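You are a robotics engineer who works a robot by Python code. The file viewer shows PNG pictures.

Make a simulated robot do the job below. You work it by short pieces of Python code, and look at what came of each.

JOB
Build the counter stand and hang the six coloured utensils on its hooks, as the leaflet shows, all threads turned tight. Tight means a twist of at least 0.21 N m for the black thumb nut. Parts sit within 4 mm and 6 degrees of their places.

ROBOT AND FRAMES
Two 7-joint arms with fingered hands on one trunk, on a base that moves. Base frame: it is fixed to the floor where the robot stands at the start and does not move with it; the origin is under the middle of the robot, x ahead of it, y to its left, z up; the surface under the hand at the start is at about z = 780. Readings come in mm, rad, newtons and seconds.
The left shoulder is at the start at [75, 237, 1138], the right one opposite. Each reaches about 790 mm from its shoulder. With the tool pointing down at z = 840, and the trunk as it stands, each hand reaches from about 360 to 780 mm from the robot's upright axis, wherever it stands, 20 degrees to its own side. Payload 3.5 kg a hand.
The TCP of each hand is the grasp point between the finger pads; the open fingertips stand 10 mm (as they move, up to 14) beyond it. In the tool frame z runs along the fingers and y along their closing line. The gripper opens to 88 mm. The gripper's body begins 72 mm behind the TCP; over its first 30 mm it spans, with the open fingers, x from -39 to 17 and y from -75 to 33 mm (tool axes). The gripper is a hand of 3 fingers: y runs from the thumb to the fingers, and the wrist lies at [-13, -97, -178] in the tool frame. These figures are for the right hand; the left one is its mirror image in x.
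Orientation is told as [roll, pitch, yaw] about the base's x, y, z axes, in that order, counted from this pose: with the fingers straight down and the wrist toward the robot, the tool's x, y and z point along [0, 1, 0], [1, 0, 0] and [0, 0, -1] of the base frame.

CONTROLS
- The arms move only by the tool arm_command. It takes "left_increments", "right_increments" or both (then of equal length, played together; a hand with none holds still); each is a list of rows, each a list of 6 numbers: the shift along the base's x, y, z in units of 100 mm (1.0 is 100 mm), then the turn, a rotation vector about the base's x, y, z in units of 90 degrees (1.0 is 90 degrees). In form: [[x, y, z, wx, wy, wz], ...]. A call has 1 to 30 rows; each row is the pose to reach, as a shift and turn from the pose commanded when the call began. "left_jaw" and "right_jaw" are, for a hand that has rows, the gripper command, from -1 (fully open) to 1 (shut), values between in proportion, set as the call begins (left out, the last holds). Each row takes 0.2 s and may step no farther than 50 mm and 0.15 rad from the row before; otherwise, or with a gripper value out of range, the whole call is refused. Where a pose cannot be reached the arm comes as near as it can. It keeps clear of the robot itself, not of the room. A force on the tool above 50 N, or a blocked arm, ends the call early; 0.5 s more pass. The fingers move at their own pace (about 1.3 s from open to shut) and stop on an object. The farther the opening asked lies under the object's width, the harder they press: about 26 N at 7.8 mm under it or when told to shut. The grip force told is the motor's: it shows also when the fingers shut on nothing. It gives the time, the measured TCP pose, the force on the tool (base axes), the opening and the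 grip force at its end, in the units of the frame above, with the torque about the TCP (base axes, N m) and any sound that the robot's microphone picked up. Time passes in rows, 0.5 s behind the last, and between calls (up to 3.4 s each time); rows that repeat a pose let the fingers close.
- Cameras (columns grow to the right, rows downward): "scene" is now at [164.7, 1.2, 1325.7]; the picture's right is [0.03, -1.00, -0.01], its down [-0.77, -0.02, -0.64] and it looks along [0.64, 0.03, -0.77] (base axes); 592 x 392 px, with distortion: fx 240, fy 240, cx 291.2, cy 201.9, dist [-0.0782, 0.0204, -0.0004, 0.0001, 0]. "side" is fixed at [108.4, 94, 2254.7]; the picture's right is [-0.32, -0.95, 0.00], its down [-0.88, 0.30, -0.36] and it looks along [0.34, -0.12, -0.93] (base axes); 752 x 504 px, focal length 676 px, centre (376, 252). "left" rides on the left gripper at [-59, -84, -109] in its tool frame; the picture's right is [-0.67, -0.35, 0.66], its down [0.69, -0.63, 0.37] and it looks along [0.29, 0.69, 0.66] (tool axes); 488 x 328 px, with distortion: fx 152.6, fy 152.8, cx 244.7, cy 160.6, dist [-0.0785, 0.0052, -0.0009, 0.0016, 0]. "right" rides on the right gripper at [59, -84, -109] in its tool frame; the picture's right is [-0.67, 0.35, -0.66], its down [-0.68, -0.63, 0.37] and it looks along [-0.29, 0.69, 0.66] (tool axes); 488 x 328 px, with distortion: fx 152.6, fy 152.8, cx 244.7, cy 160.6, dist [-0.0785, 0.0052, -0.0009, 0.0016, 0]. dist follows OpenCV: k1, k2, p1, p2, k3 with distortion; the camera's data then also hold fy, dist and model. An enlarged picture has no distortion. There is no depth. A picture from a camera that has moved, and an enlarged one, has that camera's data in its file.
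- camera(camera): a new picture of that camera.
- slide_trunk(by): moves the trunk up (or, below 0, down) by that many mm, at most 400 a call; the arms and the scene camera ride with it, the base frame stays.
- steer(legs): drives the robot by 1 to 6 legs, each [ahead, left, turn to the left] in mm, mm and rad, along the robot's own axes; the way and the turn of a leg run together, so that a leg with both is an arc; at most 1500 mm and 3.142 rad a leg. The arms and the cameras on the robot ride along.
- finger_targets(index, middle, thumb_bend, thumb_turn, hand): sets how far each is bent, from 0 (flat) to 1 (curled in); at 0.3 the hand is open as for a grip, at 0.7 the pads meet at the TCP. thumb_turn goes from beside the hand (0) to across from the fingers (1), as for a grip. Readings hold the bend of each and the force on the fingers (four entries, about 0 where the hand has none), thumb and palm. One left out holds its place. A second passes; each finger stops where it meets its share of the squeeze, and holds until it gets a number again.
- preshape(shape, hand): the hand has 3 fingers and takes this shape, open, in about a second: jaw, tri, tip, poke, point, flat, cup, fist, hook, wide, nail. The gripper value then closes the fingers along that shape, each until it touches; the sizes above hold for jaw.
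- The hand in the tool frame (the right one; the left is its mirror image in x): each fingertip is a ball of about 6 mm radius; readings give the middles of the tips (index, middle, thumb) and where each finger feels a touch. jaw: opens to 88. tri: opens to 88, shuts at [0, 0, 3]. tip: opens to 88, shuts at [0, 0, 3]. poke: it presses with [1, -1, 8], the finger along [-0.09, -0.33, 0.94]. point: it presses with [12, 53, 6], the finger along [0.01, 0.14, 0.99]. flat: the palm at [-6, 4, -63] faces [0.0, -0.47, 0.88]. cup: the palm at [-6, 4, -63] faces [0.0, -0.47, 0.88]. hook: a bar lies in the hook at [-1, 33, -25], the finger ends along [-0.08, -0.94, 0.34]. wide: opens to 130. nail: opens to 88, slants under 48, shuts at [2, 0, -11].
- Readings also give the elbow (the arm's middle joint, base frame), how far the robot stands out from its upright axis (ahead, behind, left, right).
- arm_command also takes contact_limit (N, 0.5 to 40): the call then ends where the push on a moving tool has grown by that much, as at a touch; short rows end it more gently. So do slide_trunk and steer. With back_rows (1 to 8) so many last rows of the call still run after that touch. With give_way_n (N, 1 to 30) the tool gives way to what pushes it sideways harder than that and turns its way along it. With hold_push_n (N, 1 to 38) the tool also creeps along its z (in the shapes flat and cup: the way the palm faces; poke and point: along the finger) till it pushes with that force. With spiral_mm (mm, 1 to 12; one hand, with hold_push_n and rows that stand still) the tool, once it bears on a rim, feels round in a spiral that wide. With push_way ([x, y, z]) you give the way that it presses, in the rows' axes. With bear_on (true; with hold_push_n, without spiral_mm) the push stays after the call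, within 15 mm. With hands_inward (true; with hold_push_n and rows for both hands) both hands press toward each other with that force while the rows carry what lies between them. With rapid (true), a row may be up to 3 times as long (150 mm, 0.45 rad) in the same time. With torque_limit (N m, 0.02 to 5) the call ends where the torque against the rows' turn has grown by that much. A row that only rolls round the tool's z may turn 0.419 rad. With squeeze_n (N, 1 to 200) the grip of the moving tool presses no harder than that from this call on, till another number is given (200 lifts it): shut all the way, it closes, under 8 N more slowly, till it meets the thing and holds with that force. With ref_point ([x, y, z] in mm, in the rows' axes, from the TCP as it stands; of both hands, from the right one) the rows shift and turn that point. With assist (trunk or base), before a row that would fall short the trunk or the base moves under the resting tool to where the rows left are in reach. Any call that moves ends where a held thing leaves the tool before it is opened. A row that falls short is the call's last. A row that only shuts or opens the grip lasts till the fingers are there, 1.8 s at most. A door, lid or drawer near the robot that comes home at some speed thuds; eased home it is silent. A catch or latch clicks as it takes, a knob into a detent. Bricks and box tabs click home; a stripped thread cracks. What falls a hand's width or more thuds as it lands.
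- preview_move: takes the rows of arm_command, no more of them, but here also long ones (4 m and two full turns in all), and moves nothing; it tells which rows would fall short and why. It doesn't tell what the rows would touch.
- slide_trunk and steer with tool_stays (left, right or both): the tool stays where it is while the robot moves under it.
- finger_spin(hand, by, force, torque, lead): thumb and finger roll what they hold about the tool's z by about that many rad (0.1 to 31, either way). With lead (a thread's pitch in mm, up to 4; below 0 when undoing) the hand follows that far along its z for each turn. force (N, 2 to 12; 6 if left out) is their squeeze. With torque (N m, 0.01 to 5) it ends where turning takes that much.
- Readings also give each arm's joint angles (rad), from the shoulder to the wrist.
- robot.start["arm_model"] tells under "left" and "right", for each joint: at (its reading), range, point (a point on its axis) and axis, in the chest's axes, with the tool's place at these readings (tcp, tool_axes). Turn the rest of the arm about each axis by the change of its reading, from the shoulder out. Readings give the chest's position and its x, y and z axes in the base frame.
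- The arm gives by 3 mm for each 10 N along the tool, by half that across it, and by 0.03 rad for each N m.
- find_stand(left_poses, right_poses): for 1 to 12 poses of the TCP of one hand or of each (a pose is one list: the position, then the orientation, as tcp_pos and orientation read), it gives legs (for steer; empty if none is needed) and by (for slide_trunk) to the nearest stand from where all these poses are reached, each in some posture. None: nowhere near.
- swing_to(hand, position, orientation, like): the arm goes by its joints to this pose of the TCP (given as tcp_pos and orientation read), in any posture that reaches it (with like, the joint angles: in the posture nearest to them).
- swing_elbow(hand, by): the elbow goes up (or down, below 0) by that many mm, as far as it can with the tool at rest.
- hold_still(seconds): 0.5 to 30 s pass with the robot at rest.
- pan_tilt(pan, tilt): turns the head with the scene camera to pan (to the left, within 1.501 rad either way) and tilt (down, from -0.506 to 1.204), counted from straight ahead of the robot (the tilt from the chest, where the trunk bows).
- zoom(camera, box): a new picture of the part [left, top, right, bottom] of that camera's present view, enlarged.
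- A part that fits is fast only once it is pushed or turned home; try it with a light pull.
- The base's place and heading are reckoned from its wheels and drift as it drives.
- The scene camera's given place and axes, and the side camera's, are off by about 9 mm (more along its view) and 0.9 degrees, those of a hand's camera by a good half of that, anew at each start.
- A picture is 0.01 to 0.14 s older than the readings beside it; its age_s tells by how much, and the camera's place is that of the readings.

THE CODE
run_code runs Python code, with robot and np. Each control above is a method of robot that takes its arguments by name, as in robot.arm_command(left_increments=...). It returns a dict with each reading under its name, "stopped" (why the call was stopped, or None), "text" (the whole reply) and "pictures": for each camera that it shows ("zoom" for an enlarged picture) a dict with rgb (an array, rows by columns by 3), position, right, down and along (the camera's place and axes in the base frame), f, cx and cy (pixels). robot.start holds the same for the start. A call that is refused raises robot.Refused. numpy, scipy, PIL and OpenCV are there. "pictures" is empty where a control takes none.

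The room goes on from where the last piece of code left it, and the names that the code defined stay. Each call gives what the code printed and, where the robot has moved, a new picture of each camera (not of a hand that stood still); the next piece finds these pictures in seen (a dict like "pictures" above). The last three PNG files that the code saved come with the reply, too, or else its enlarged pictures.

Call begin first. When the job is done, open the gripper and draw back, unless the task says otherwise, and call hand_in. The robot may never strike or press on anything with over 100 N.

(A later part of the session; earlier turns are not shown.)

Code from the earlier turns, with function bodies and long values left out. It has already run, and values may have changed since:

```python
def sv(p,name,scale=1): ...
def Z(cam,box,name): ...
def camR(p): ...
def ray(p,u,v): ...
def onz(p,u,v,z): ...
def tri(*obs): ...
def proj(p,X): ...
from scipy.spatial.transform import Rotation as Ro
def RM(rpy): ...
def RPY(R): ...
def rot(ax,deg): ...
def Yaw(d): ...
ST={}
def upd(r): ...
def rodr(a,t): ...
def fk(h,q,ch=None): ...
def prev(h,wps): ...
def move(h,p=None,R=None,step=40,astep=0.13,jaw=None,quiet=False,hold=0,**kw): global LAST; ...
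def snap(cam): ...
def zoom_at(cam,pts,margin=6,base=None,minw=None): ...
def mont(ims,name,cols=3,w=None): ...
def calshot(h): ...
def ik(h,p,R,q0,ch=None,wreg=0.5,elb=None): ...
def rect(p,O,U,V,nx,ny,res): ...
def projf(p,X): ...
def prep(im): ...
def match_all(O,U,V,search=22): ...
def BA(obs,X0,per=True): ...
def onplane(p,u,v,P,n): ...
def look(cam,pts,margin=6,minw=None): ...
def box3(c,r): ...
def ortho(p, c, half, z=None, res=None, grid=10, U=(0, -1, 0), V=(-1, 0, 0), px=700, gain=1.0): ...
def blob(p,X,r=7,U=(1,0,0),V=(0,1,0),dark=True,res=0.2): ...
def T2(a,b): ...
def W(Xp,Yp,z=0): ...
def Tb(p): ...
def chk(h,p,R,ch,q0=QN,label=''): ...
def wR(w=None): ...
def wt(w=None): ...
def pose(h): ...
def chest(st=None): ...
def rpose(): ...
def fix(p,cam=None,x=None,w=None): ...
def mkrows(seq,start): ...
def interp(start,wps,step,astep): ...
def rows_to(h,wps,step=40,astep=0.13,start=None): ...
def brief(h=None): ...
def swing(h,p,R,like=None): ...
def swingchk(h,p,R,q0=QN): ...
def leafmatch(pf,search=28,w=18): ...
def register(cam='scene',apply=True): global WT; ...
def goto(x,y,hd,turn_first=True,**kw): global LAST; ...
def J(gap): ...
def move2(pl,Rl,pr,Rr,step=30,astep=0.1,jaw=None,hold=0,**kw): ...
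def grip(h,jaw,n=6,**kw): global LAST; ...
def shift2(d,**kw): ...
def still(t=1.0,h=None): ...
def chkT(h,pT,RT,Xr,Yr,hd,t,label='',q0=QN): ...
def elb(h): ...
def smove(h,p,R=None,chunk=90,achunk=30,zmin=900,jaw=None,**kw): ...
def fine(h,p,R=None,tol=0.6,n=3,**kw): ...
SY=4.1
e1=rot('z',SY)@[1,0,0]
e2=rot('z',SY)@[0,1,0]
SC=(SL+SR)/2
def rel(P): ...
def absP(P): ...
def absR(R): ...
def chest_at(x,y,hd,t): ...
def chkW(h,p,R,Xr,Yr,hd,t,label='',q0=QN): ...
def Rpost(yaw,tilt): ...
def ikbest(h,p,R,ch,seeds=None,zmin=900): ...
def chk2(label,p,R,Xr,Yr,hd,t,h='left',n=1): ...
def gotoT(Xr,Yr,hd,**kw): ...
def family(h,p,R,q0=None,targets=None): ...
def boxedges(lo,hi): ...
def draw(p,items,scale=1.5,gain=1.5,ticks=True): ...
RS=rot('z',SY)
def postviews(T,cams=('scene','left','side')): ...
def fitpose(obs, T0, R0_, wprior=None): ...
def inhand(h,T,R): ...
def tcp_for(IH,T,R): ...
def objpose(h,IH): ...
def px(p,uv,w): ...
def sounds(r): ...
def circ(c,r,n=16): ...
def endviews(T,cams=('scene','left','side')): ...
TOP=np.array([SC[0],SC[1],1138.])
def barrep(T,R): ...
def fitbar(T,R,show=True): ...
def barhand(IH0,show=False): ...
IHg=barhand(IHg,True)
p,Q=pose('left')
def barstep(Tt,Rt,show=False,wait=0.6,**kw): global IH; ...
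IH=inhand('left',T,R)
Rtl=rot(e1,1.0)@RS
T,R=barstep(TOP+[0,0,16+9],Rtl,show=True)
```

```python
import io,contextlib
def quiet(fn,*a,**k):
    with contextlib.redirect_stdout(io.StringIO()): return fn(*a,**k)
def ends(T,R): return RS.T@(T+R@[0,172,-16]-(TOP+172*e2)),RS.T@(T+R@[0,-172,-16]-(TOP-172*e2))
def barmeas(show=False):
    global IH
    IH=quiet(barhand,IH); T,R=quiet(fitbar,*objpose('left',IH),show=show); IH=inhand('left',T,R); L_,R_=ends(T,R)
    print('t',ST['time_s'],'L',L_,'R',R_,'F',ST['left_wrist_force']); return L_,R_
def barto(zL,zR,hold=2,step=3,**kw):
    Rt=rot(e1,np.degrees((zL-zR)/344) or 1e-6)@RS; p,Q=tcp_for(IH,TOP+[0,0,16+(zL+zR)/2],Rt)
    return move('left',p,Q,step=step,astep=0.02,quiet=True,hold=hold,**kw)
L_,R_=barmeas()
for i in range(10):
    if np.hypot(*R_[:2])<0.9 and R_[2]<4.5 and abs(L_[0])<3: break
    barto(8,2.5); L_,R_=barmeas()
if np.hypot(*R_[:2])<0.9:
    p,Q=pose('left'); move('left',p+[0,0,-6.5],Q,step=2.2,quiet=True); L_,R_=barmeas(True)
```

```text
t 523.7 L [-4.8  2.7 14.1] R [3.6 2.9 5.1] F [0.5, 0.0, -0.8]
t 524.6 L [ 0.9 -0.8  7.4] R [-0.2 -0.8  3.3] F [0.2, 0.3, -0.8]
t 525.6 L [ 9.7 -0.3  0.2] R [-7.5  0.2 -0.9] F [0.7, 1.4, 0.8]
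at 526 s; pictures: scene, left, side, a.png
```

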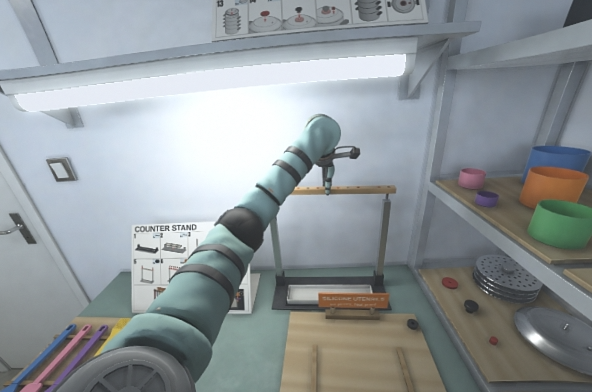

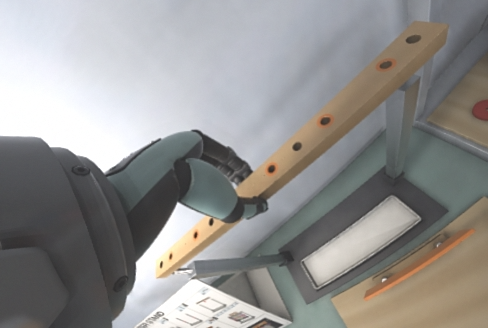

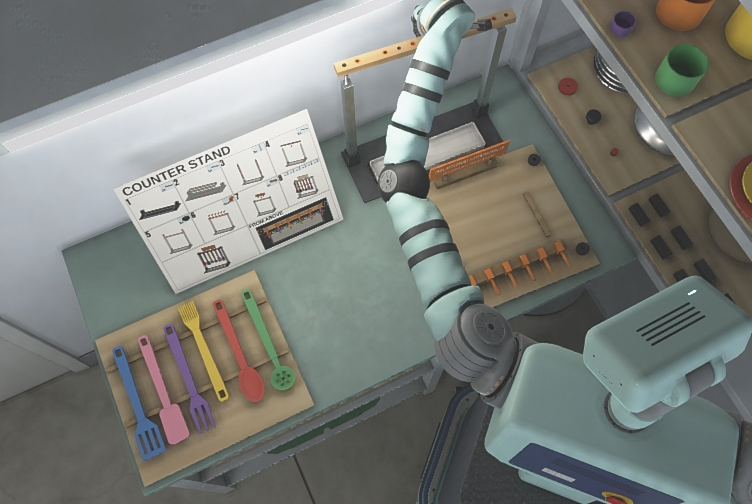

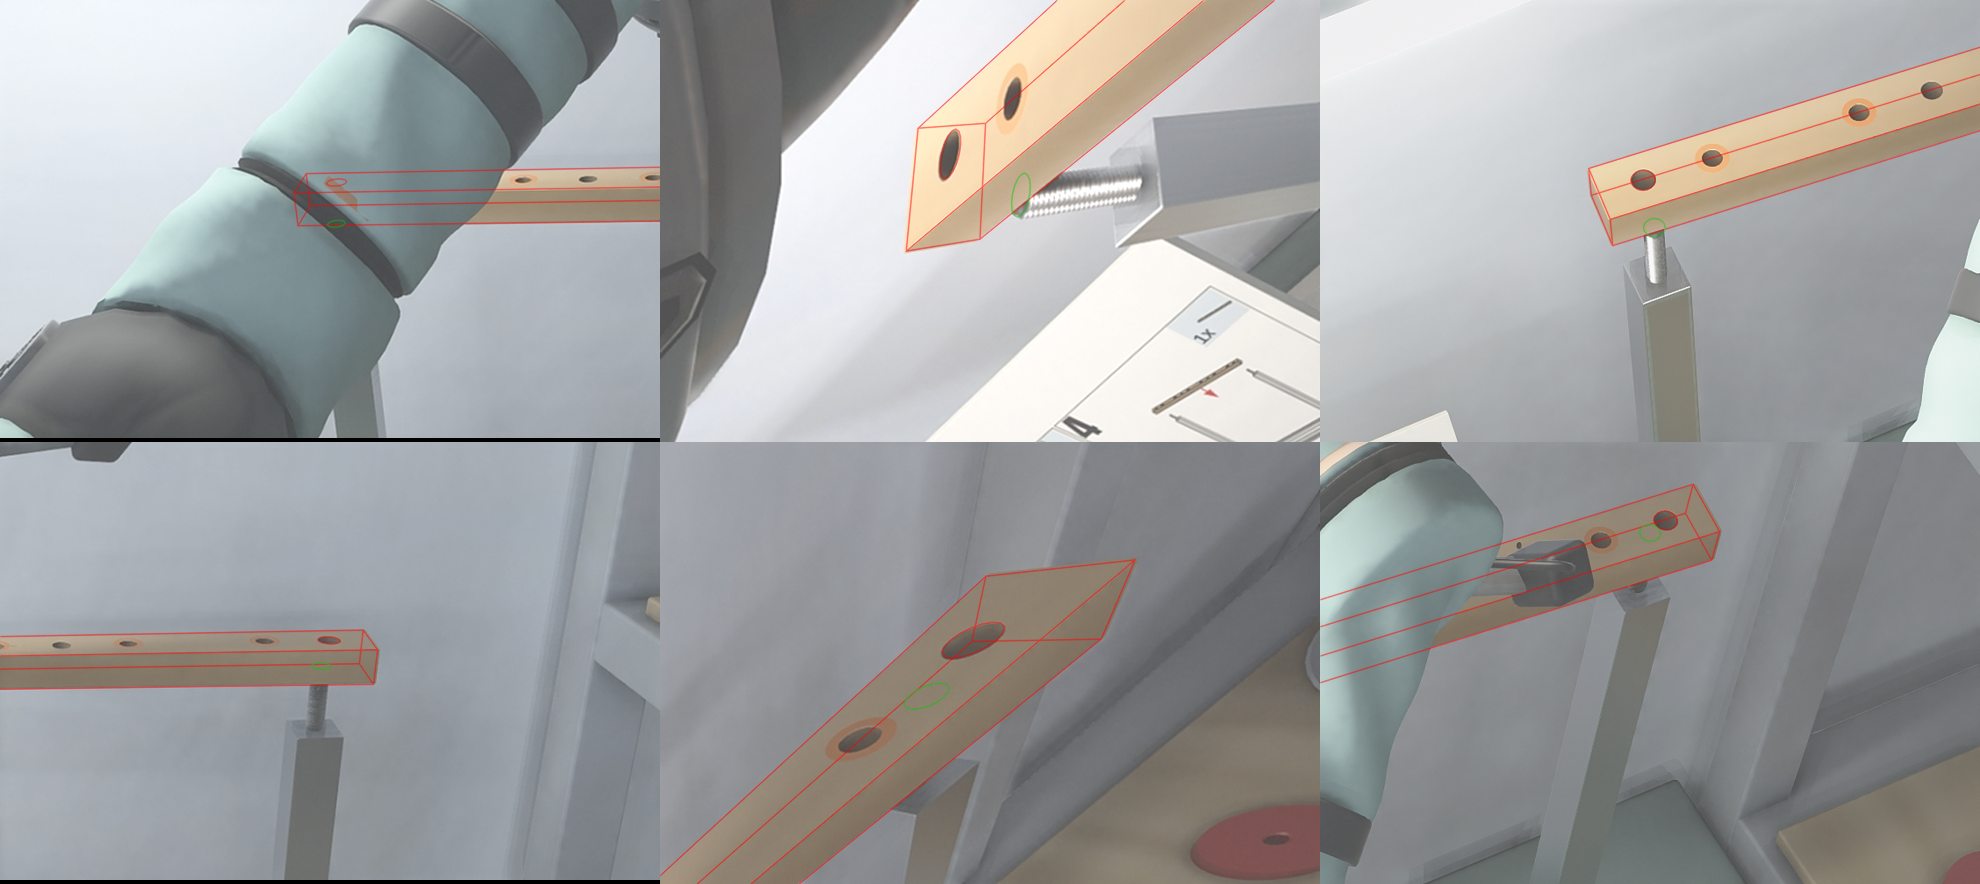

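```python
L_,R_=barmeas()
for i in range(8):
    if min(L_[2],R_[2])<-3.5: break
    yaw=np.clip(np.degrees((L_[0]-R_[0])/344),-0.9,0.9); c=(L_+R_)/2
    p,Q=pose('left'); d=-RS@np.array([np.clip(c[0],-1,1),np.clip(c[1],-1,1),0])
    rows=rows_to('left',[(p+d,rot('z',yaw or 1e-6)@Q)],step=0.5,astep=0.004); rows+=[rows[-1]]*2
    r=upd(robot.arm_command(left_increments=rows,hold_push_n=1.5))
    L_,R_=barmeas()
barmeas(True)
```

```text
t 525.6 L [ 9.7 -0.3  0.2] R [-7.6  0.2 -0.9] F [0.7, 1.4, 0.8]
t 527.2 L [ 5.7 -0.2  0.2] R [-6.3 -0.  -1.2] F [-1.0, 0.9, 1.4]
t 528.6 L [ 4.1 -0.8 -0.1] R [-2.7 -0.7 -1.2] F [-0.7, 0.1, 0.4]
t 530.1 L [-0.4  0.1 -0. ] R [ 0.3  0.1 -1.1] F [-0.3, 0.5, 0.9]
t 530.8 L [-0.2 -0.3 -0.2] R [-0.  -0.3 -1.2] F [0.5, 0.4, 1.4]
t 531.7 L [-0.2  0.2  0.3] R [ 0.2  0.2 -0.9] F [0.0, -0.5, 0.8]
t 532.4 L [-0.2  0.3 -0.1] R [ 0.4  0.3 -1.3] F [0.2, -0.7, 1.4]
t 533.4 L [-7.4 -0.8 -0.2] R [ 6.8 -0.5 -1.6] F [0.7, -0.2, -1.0]
t 534.8 L [-2.7  0.  -0.5] R [ 4.7  0.2 -8.4] F [-0.5, -0.1, -1.6]
t 534.8 L [-2.7  0.  -0.5] R [ 4.7  0.2 -8.4] F [-0.5, -0.1, -1.6]
at 535 s; pictures: scene, left, side, a.png
```

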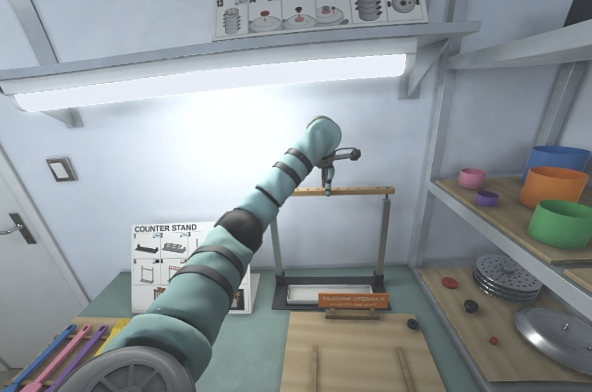

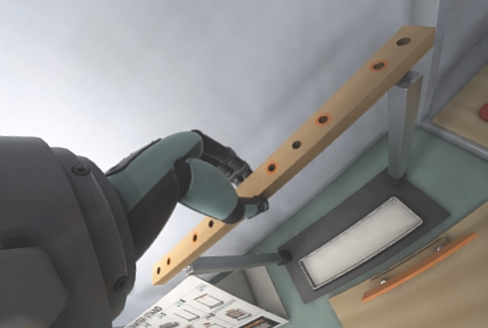

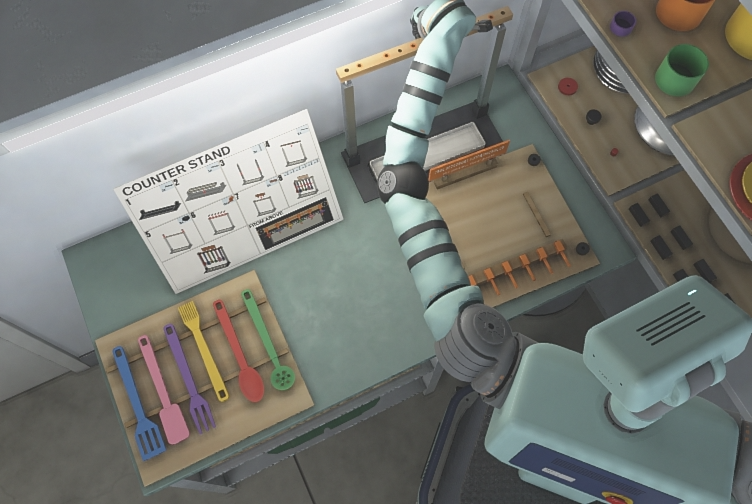

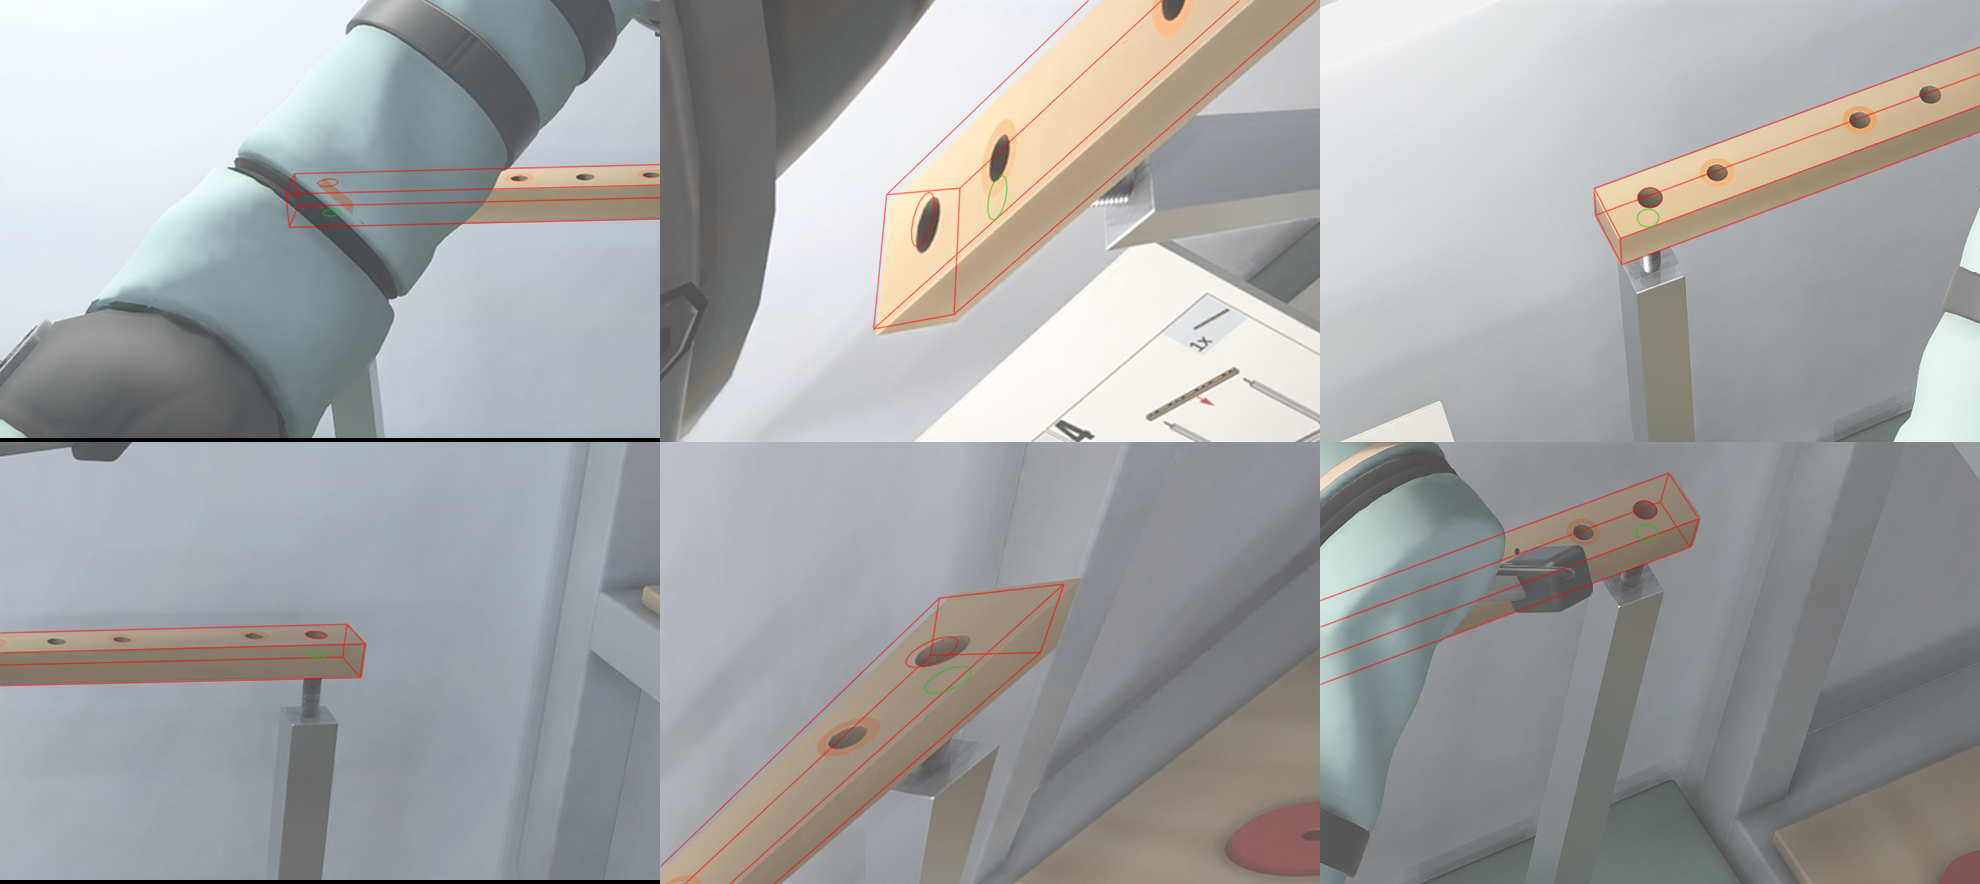

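```python
def postops(name='a.png'):
    ims=[]
    for s_ in(1,-1):
        P=TOP+s_*172*e2+[0,0,-32]
        v=look('side',box3(P,22),2); ims.append(ortho(v,P,22,px=440,U=-e2,V=-e1,grid=5,gain=1.5))
        v=look('left',box3(P,22),2); ims.append(ortho(v,P,22,px=440,U=-e2,V=-e1,grid=5,gain=1.5))
    mont(ims,name,4)
postops()
```

```text
at 535 s; pictures: a.png
```

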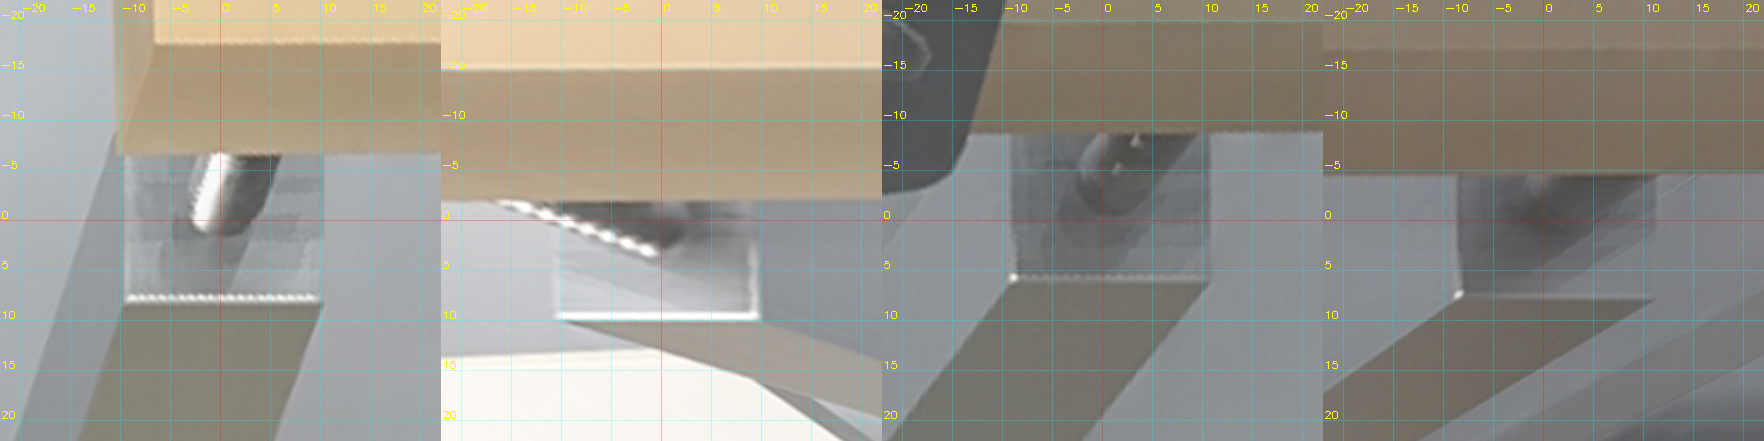

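```python
for i in range(5):
    p,Q=pose('left'); e=1.6-L_[0]
    if L_[2]<-3: break
    yaw=-np.clip(np.degrees(e/172),-0.6,0.6)
    tg=(p+[0,0,-0.7],rot(e1,-0.25)@rot('z',yaw or 1e-6)@Q)
    rows=rows_to('left',[tg],step=0.5,astep=0.004); rows+=[rows[-1]]*2
    r=upd(robot.arm_command(left_increments=rows))
    L_,R_=barmeas()
postops('b.png')
```

```text
t 535.9 L [ 1.3  0.2 -3. ] R [-0.5  0.2 -6.5] F [0.1, -0.6, -0.1]
at 536 s; pictures: scene, side, b.png
```

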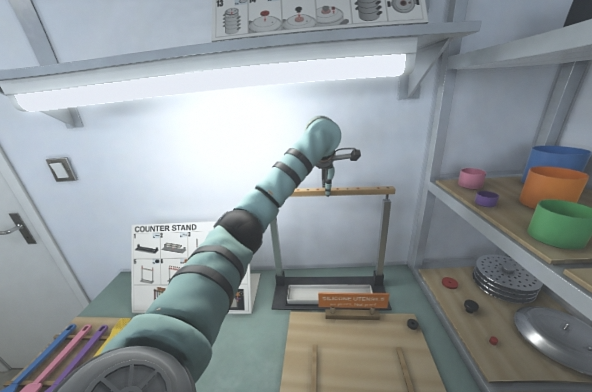

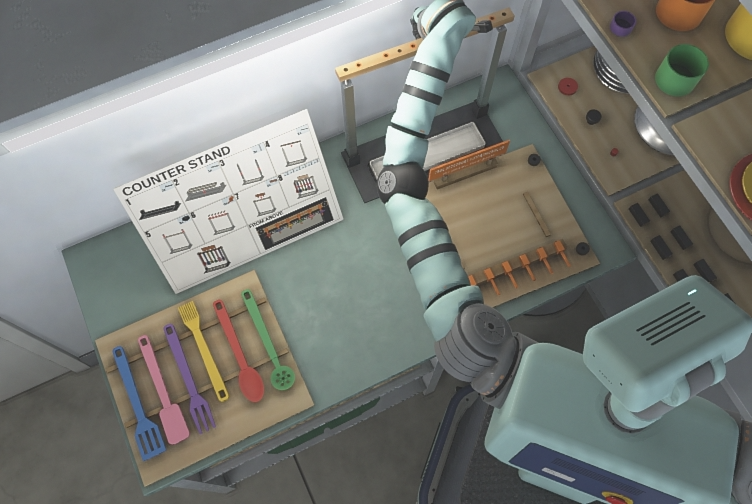

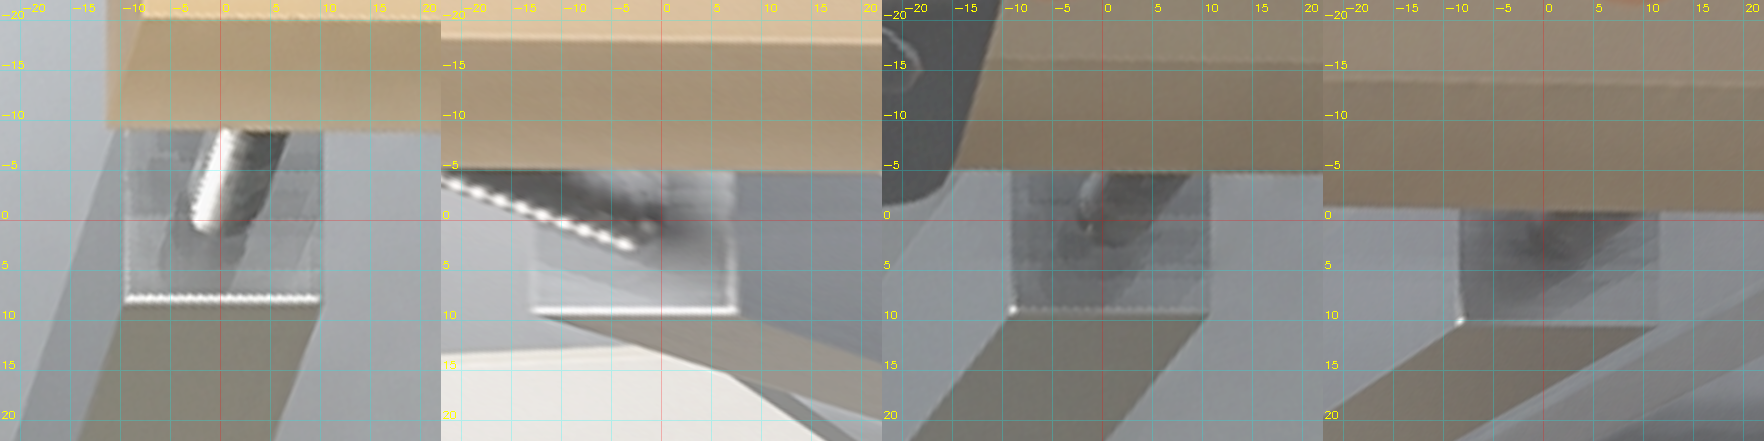

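```python
import inspect
print(barmeas(True))
brief('left')
```

```text
t 535.9 L [ 1.3  0.2 -3. ] R [-0.5  0.2 -6.5] F [0.1, -0.6, -0.1]
(array([ 1.3,  0.2, -3. ]), array([-0.5,  0.2, -6.5]))
left: p=[ 904.4 -288.3 1144.3] rpy=[-0.9  0.2  3.4] F=[ 0.1 -0.6 -0.1] T=[0.0, -0.03, -0.01] gap=16.8 grip=18.5 el=[ 605. -128. 1180.] q=[1.27, 1.06, -0.34, 1.03, 1.29, -2.02, 1.34]
at 536 s; pictures: a.png
```

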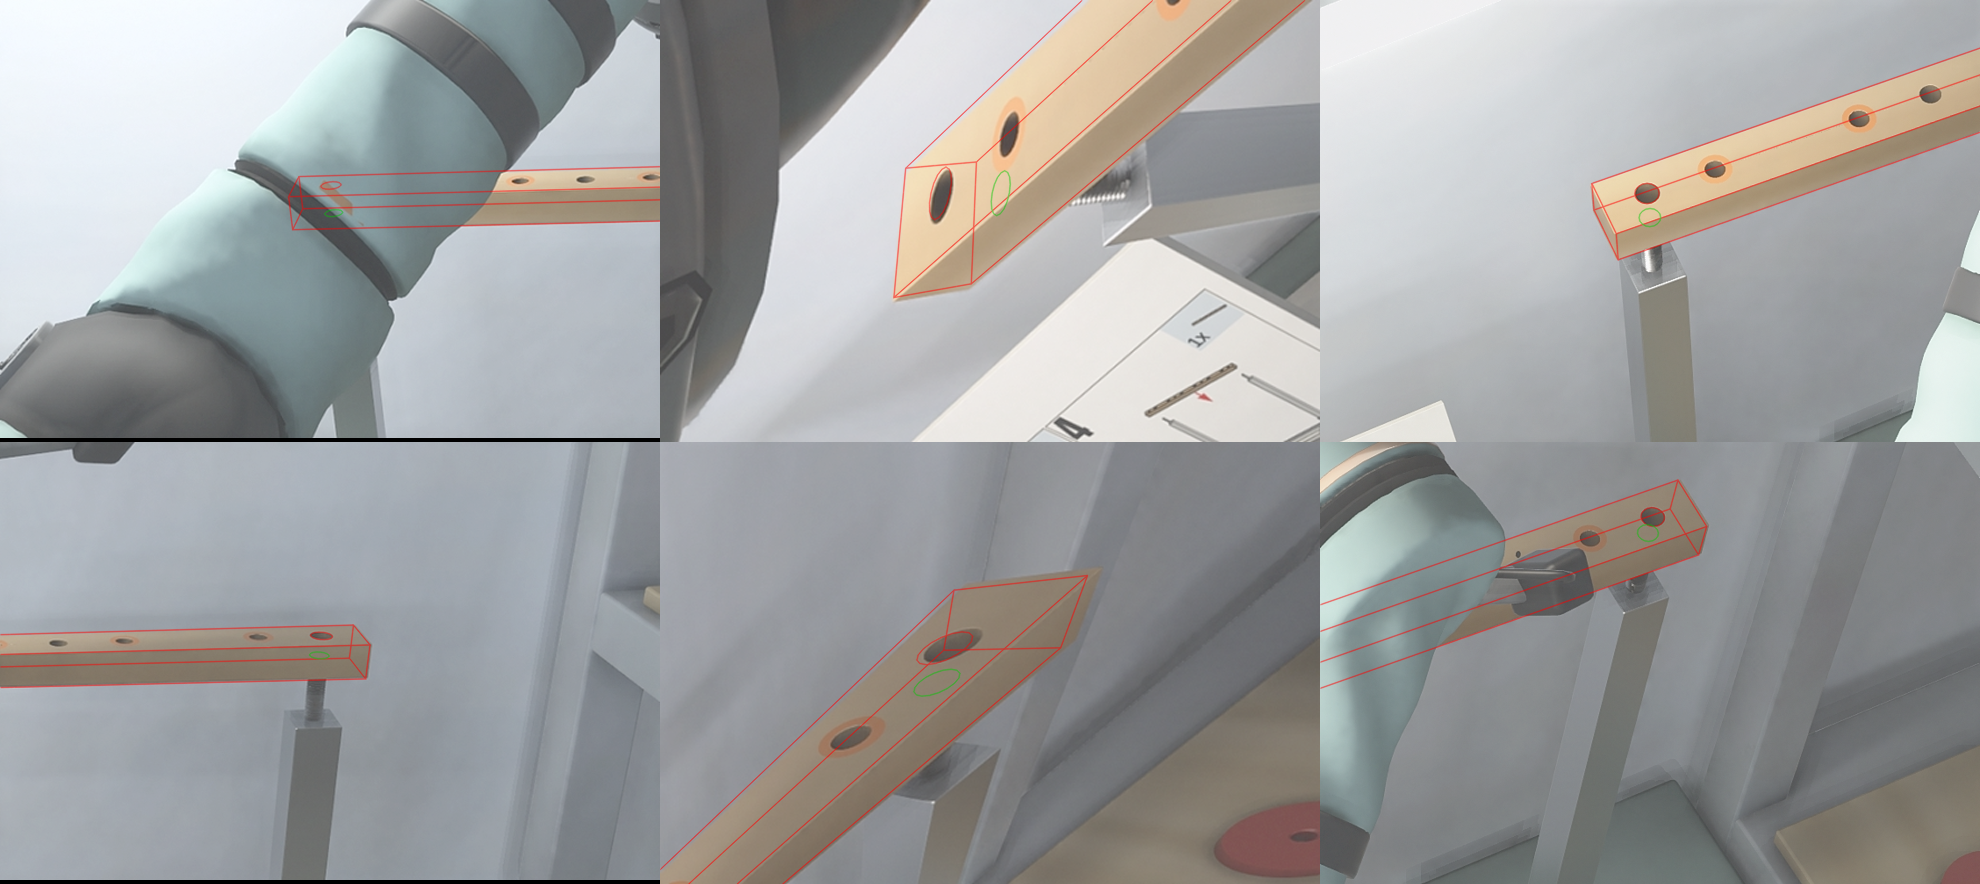

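```python
p,R=pose('left')
move('left',p+[0,0,-6],R,step=3,contact_limit=5,hold=2)
print(barmeas(False))
if not ST['stopped']:
    p,R=pose('left')
    move('left',p+[0,0,-6],R,step=3,contact_limit=5,hold=2)
print(barmeas(True))
```

```text
left: p=[ 901.9 -286.9 1139.4] rpy=[-0.9  0.2  3.4] F=[-0.2 -0.7 -1. ] T=[0.02, 0.02, 0.0] gap=16.8 grip=18.2 el=[ 603. -123. 1179.] q=[1.25, 1.06, -0.33, 1.05, 1.3, -2.01, 1.35]
t 536.9 L [  0.3   0.5 -10.4] R [ -0.3   0.5 -11.8] F [-0.2, -0.7, -1.0]
(array([  0.3,   0.5, -10.4]), array([ -0.3,   0.5, -11.8]))
left: p=[ 903.7 -287.2 1132.7] rpy=[-0.9  0.2  3.4] F=[ 0.3 -0.2 -0.9] T=[0.02, 0.01, 0.01] gap=16.8 grip=17.9 el=[ 605. -125. 1178.] q=[1.24, 1.06, -0.33, 1.05, 1.29, -2.0, 1.34]
t 537.9 L [  1.5   0.1 -14.9] R [ -0.7   0.1 -16.9] F [0.3, -0.2, -0.9]
(array([  1.5,   0.1, -14.9]), array([ -0.7,   0.1, -16.9]))
at 538 s; pictures: scene, left, side, a.png
```

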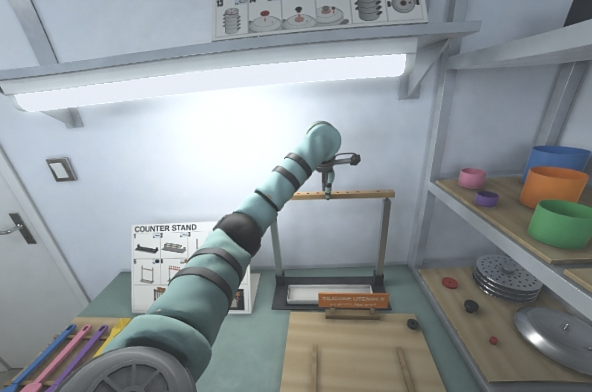

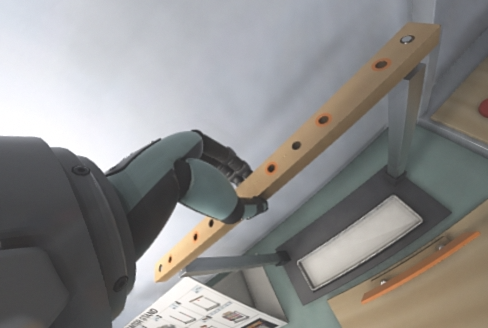

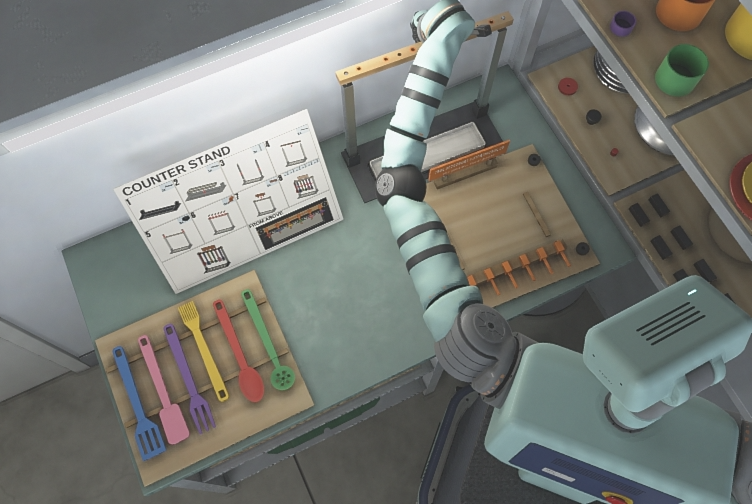

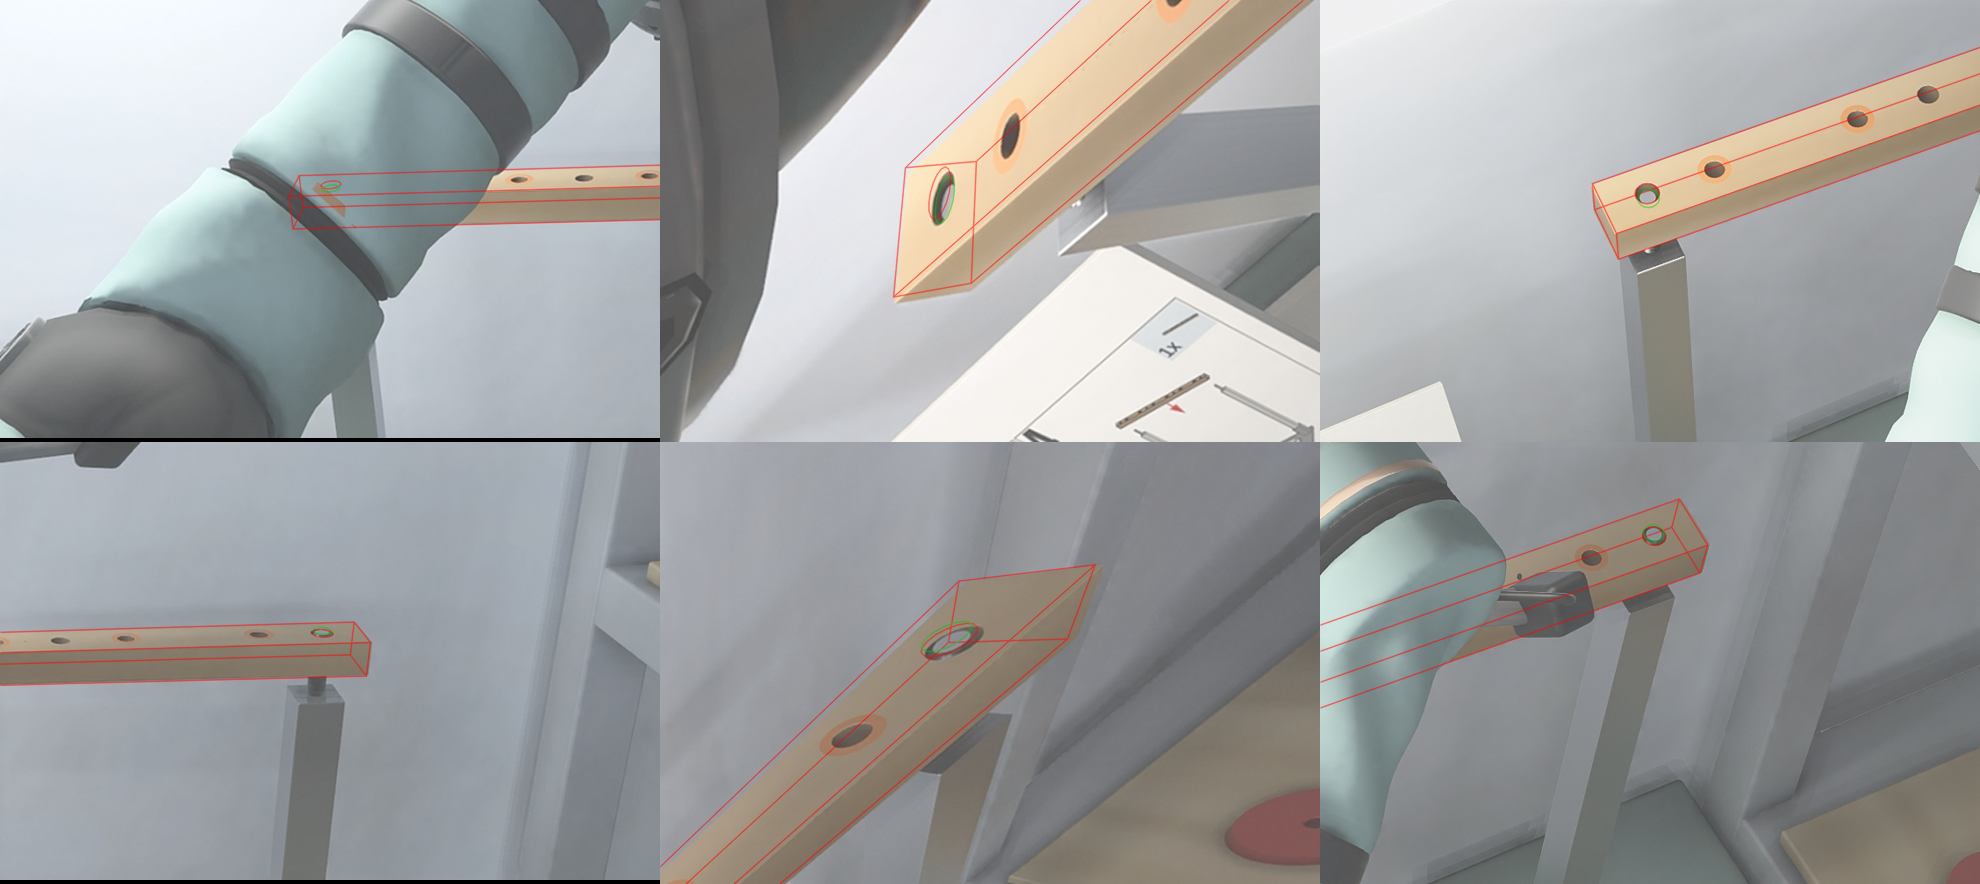

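```python
p,R=pose('left')
move('left',p+[-0.5,0,-20],R,step=3,contact_limit=5,hold=2)
still(0.5,'left'); brief('left')
a=look('scene',box3(TOP-172*e2+[0,0,-20],35)); b=look('side',box3(TOP+172*e2+[0,0,-20],35)); c=look('left',box3(TOP-172*e2+[0,0,-20],30)); d=look('left',box3(TOP+172*e2+[0,0,-20],30))
mont([a,b,c,d],'a.png',2,700)
```

```text
left: p=[ 903.4 -286.5 1118.9] rpy=[-0.9  0.2  3.4] F=[-0.3 -0.5  1.4] T=[0.01, -0.02, 0.0] gap=16.9 grip=18.0 el=[ 603. -119. 1166.] q=[1.2, 1.06, -0.33, 1.07, 1.28, -1.97, 1.35]
STOPPED: stopped in row 8 (left hand): the force on the tool changed by as much as was asked; the commanded pose now lies on the row's line, as far along as the tool got
left meanF [0.11, -0.28, 1.16] F [0.7, -0.2, 2.2] T [0.02, -0.01, 0.02] ff [11.6, 6.0, 0.0, 0.0, 17.8, 0.0] touch [[-3.8, 11.5, 2.8], [8.9, 12.4, 3.0], [1.2, -11.1, 3.4]]
left: p=[ 903.2 -286.5 1118.9] rpy=[-0.9  0.2  3.4] F=[ 0.7 -0.2  2.2] T=[0.02, -0.01, 0.02] gap=16.9 grip=18.0 el=[ 603. -119. 1166.] q=[1.2, 1.06, -0.33, 1.07, 1.28, -1.97, 1.35]
at 540 s; pictures: scene, left, side, a.png
```

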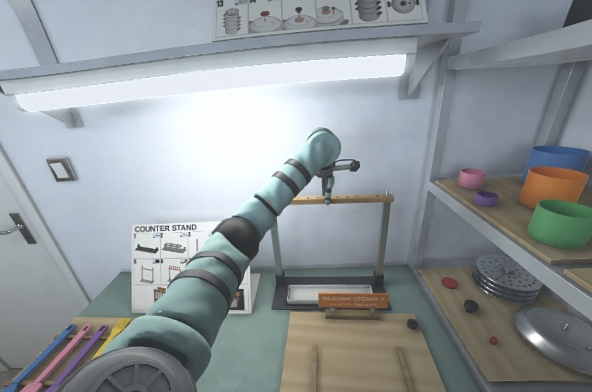

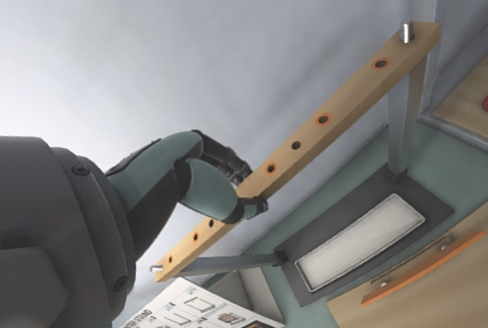

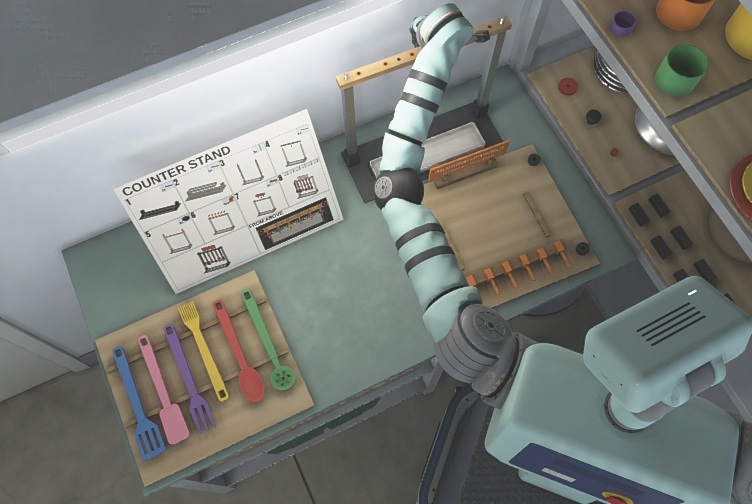

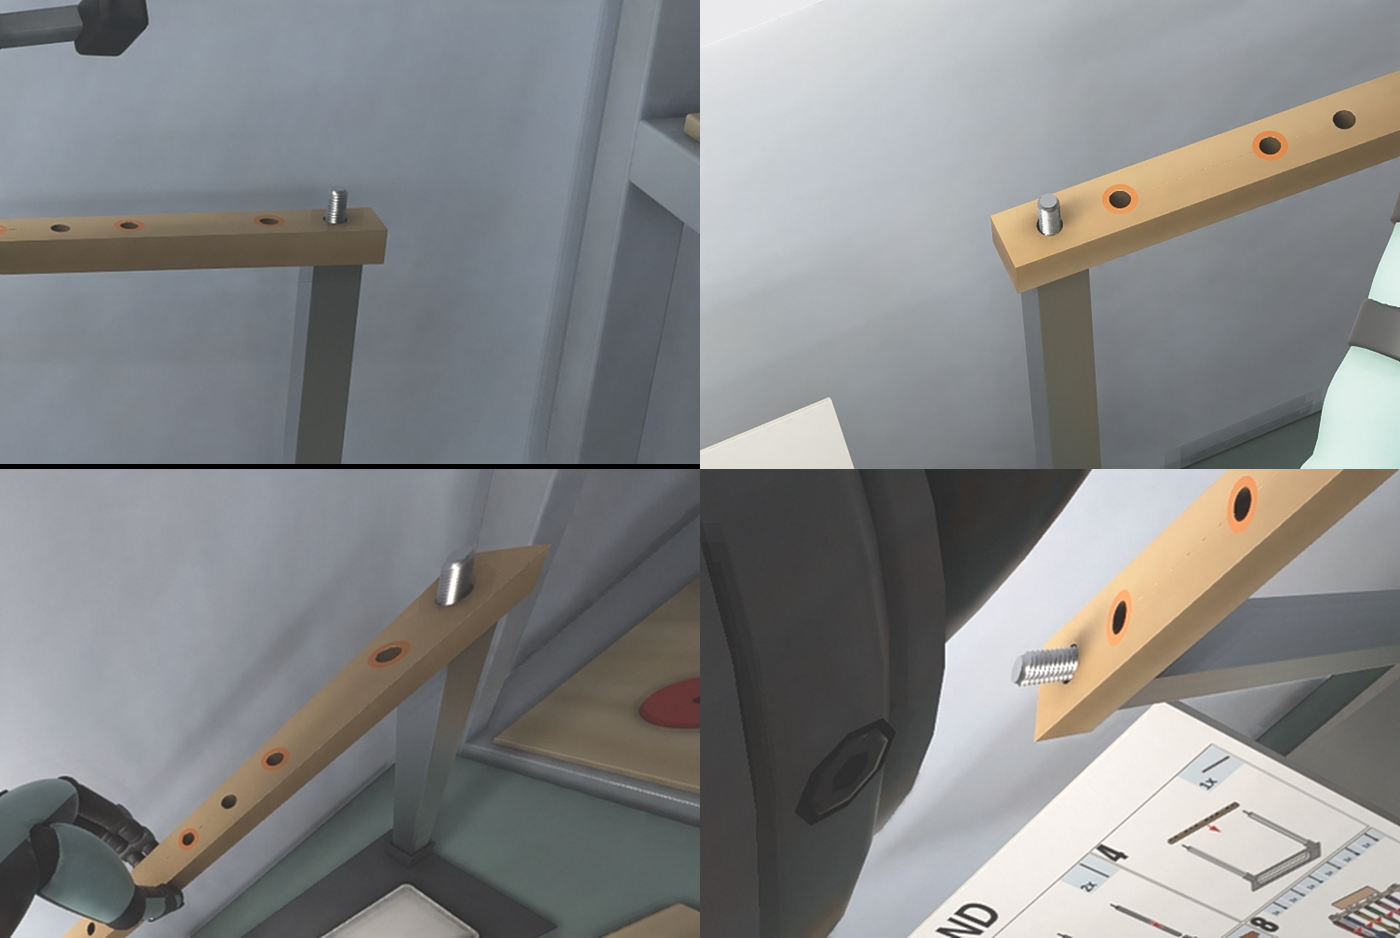

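```python
grip('left',J(46),n=5)
p,R=pose('left')
move('left',p+[0,0,42],R,step=12,contact_limit=8)
p,R=pose('left')
move('left',p-110*e1+[0,0,0],R,step=25)
a=look('scene',box3(TOP-172*e2+[0,0,-20],35)); b=look('side',box3(TOP+172*e2+[0,0,-20],35)); c=look('left',box3(TOP-172*e2+[0,0,-20],30)); d=look('left',box3(TOP+172*e2+[0,0,-20],30))
mont([a,b,c,d],'a.png',2,700)
```

```text
left: p=[ 903.2 -286.2 1118.6] rpy=[-0.9  0.2  3.4] F=[-0.4 -0.1 -0.3] T=[0.04, -0.01, 0.02] gap=45.6 grip=0.1 el=[ 603. -119. 1166.] q=[1.2, 1.06, -0.33, 1.07, 1.28, -1.97, 1.35]
   tips [[-5.1, 29.3, 4.1], [9.3, 28.7, 2.8], [0.4, -29.4, 1.3]] ff [0.0, 0.1, 0.0, 0.1, 0.0, 0.0] []
left: p=[ 903.3 -287.  1160.4] rpy=[-0.7  0.2  3.4] F=[-0.3  0.5  0.6] T=[0.01, -0.02, 0.01] gap=45.6 grip=0.0 el=[ 609. -131. 1190.] q=[1.32, 1.05, -0.33, 1.0, 1.29, -2.04, 1.33]
left: p=[ 793.5 -294.6 1160.7] rpy=[-0.9 -0.1  3.5] F=[-0.4 -0.6  0. ] T=[-0.02, 0.0, 0.02] gap=45.6 grip=0.1 el=[ 596.  -69. 1177.] q=[1.11, 1.22, -0.33, 1.61, 1.79, -2.46, 1.97]
at 546 s; pictures: scene, left, side, a.png
```

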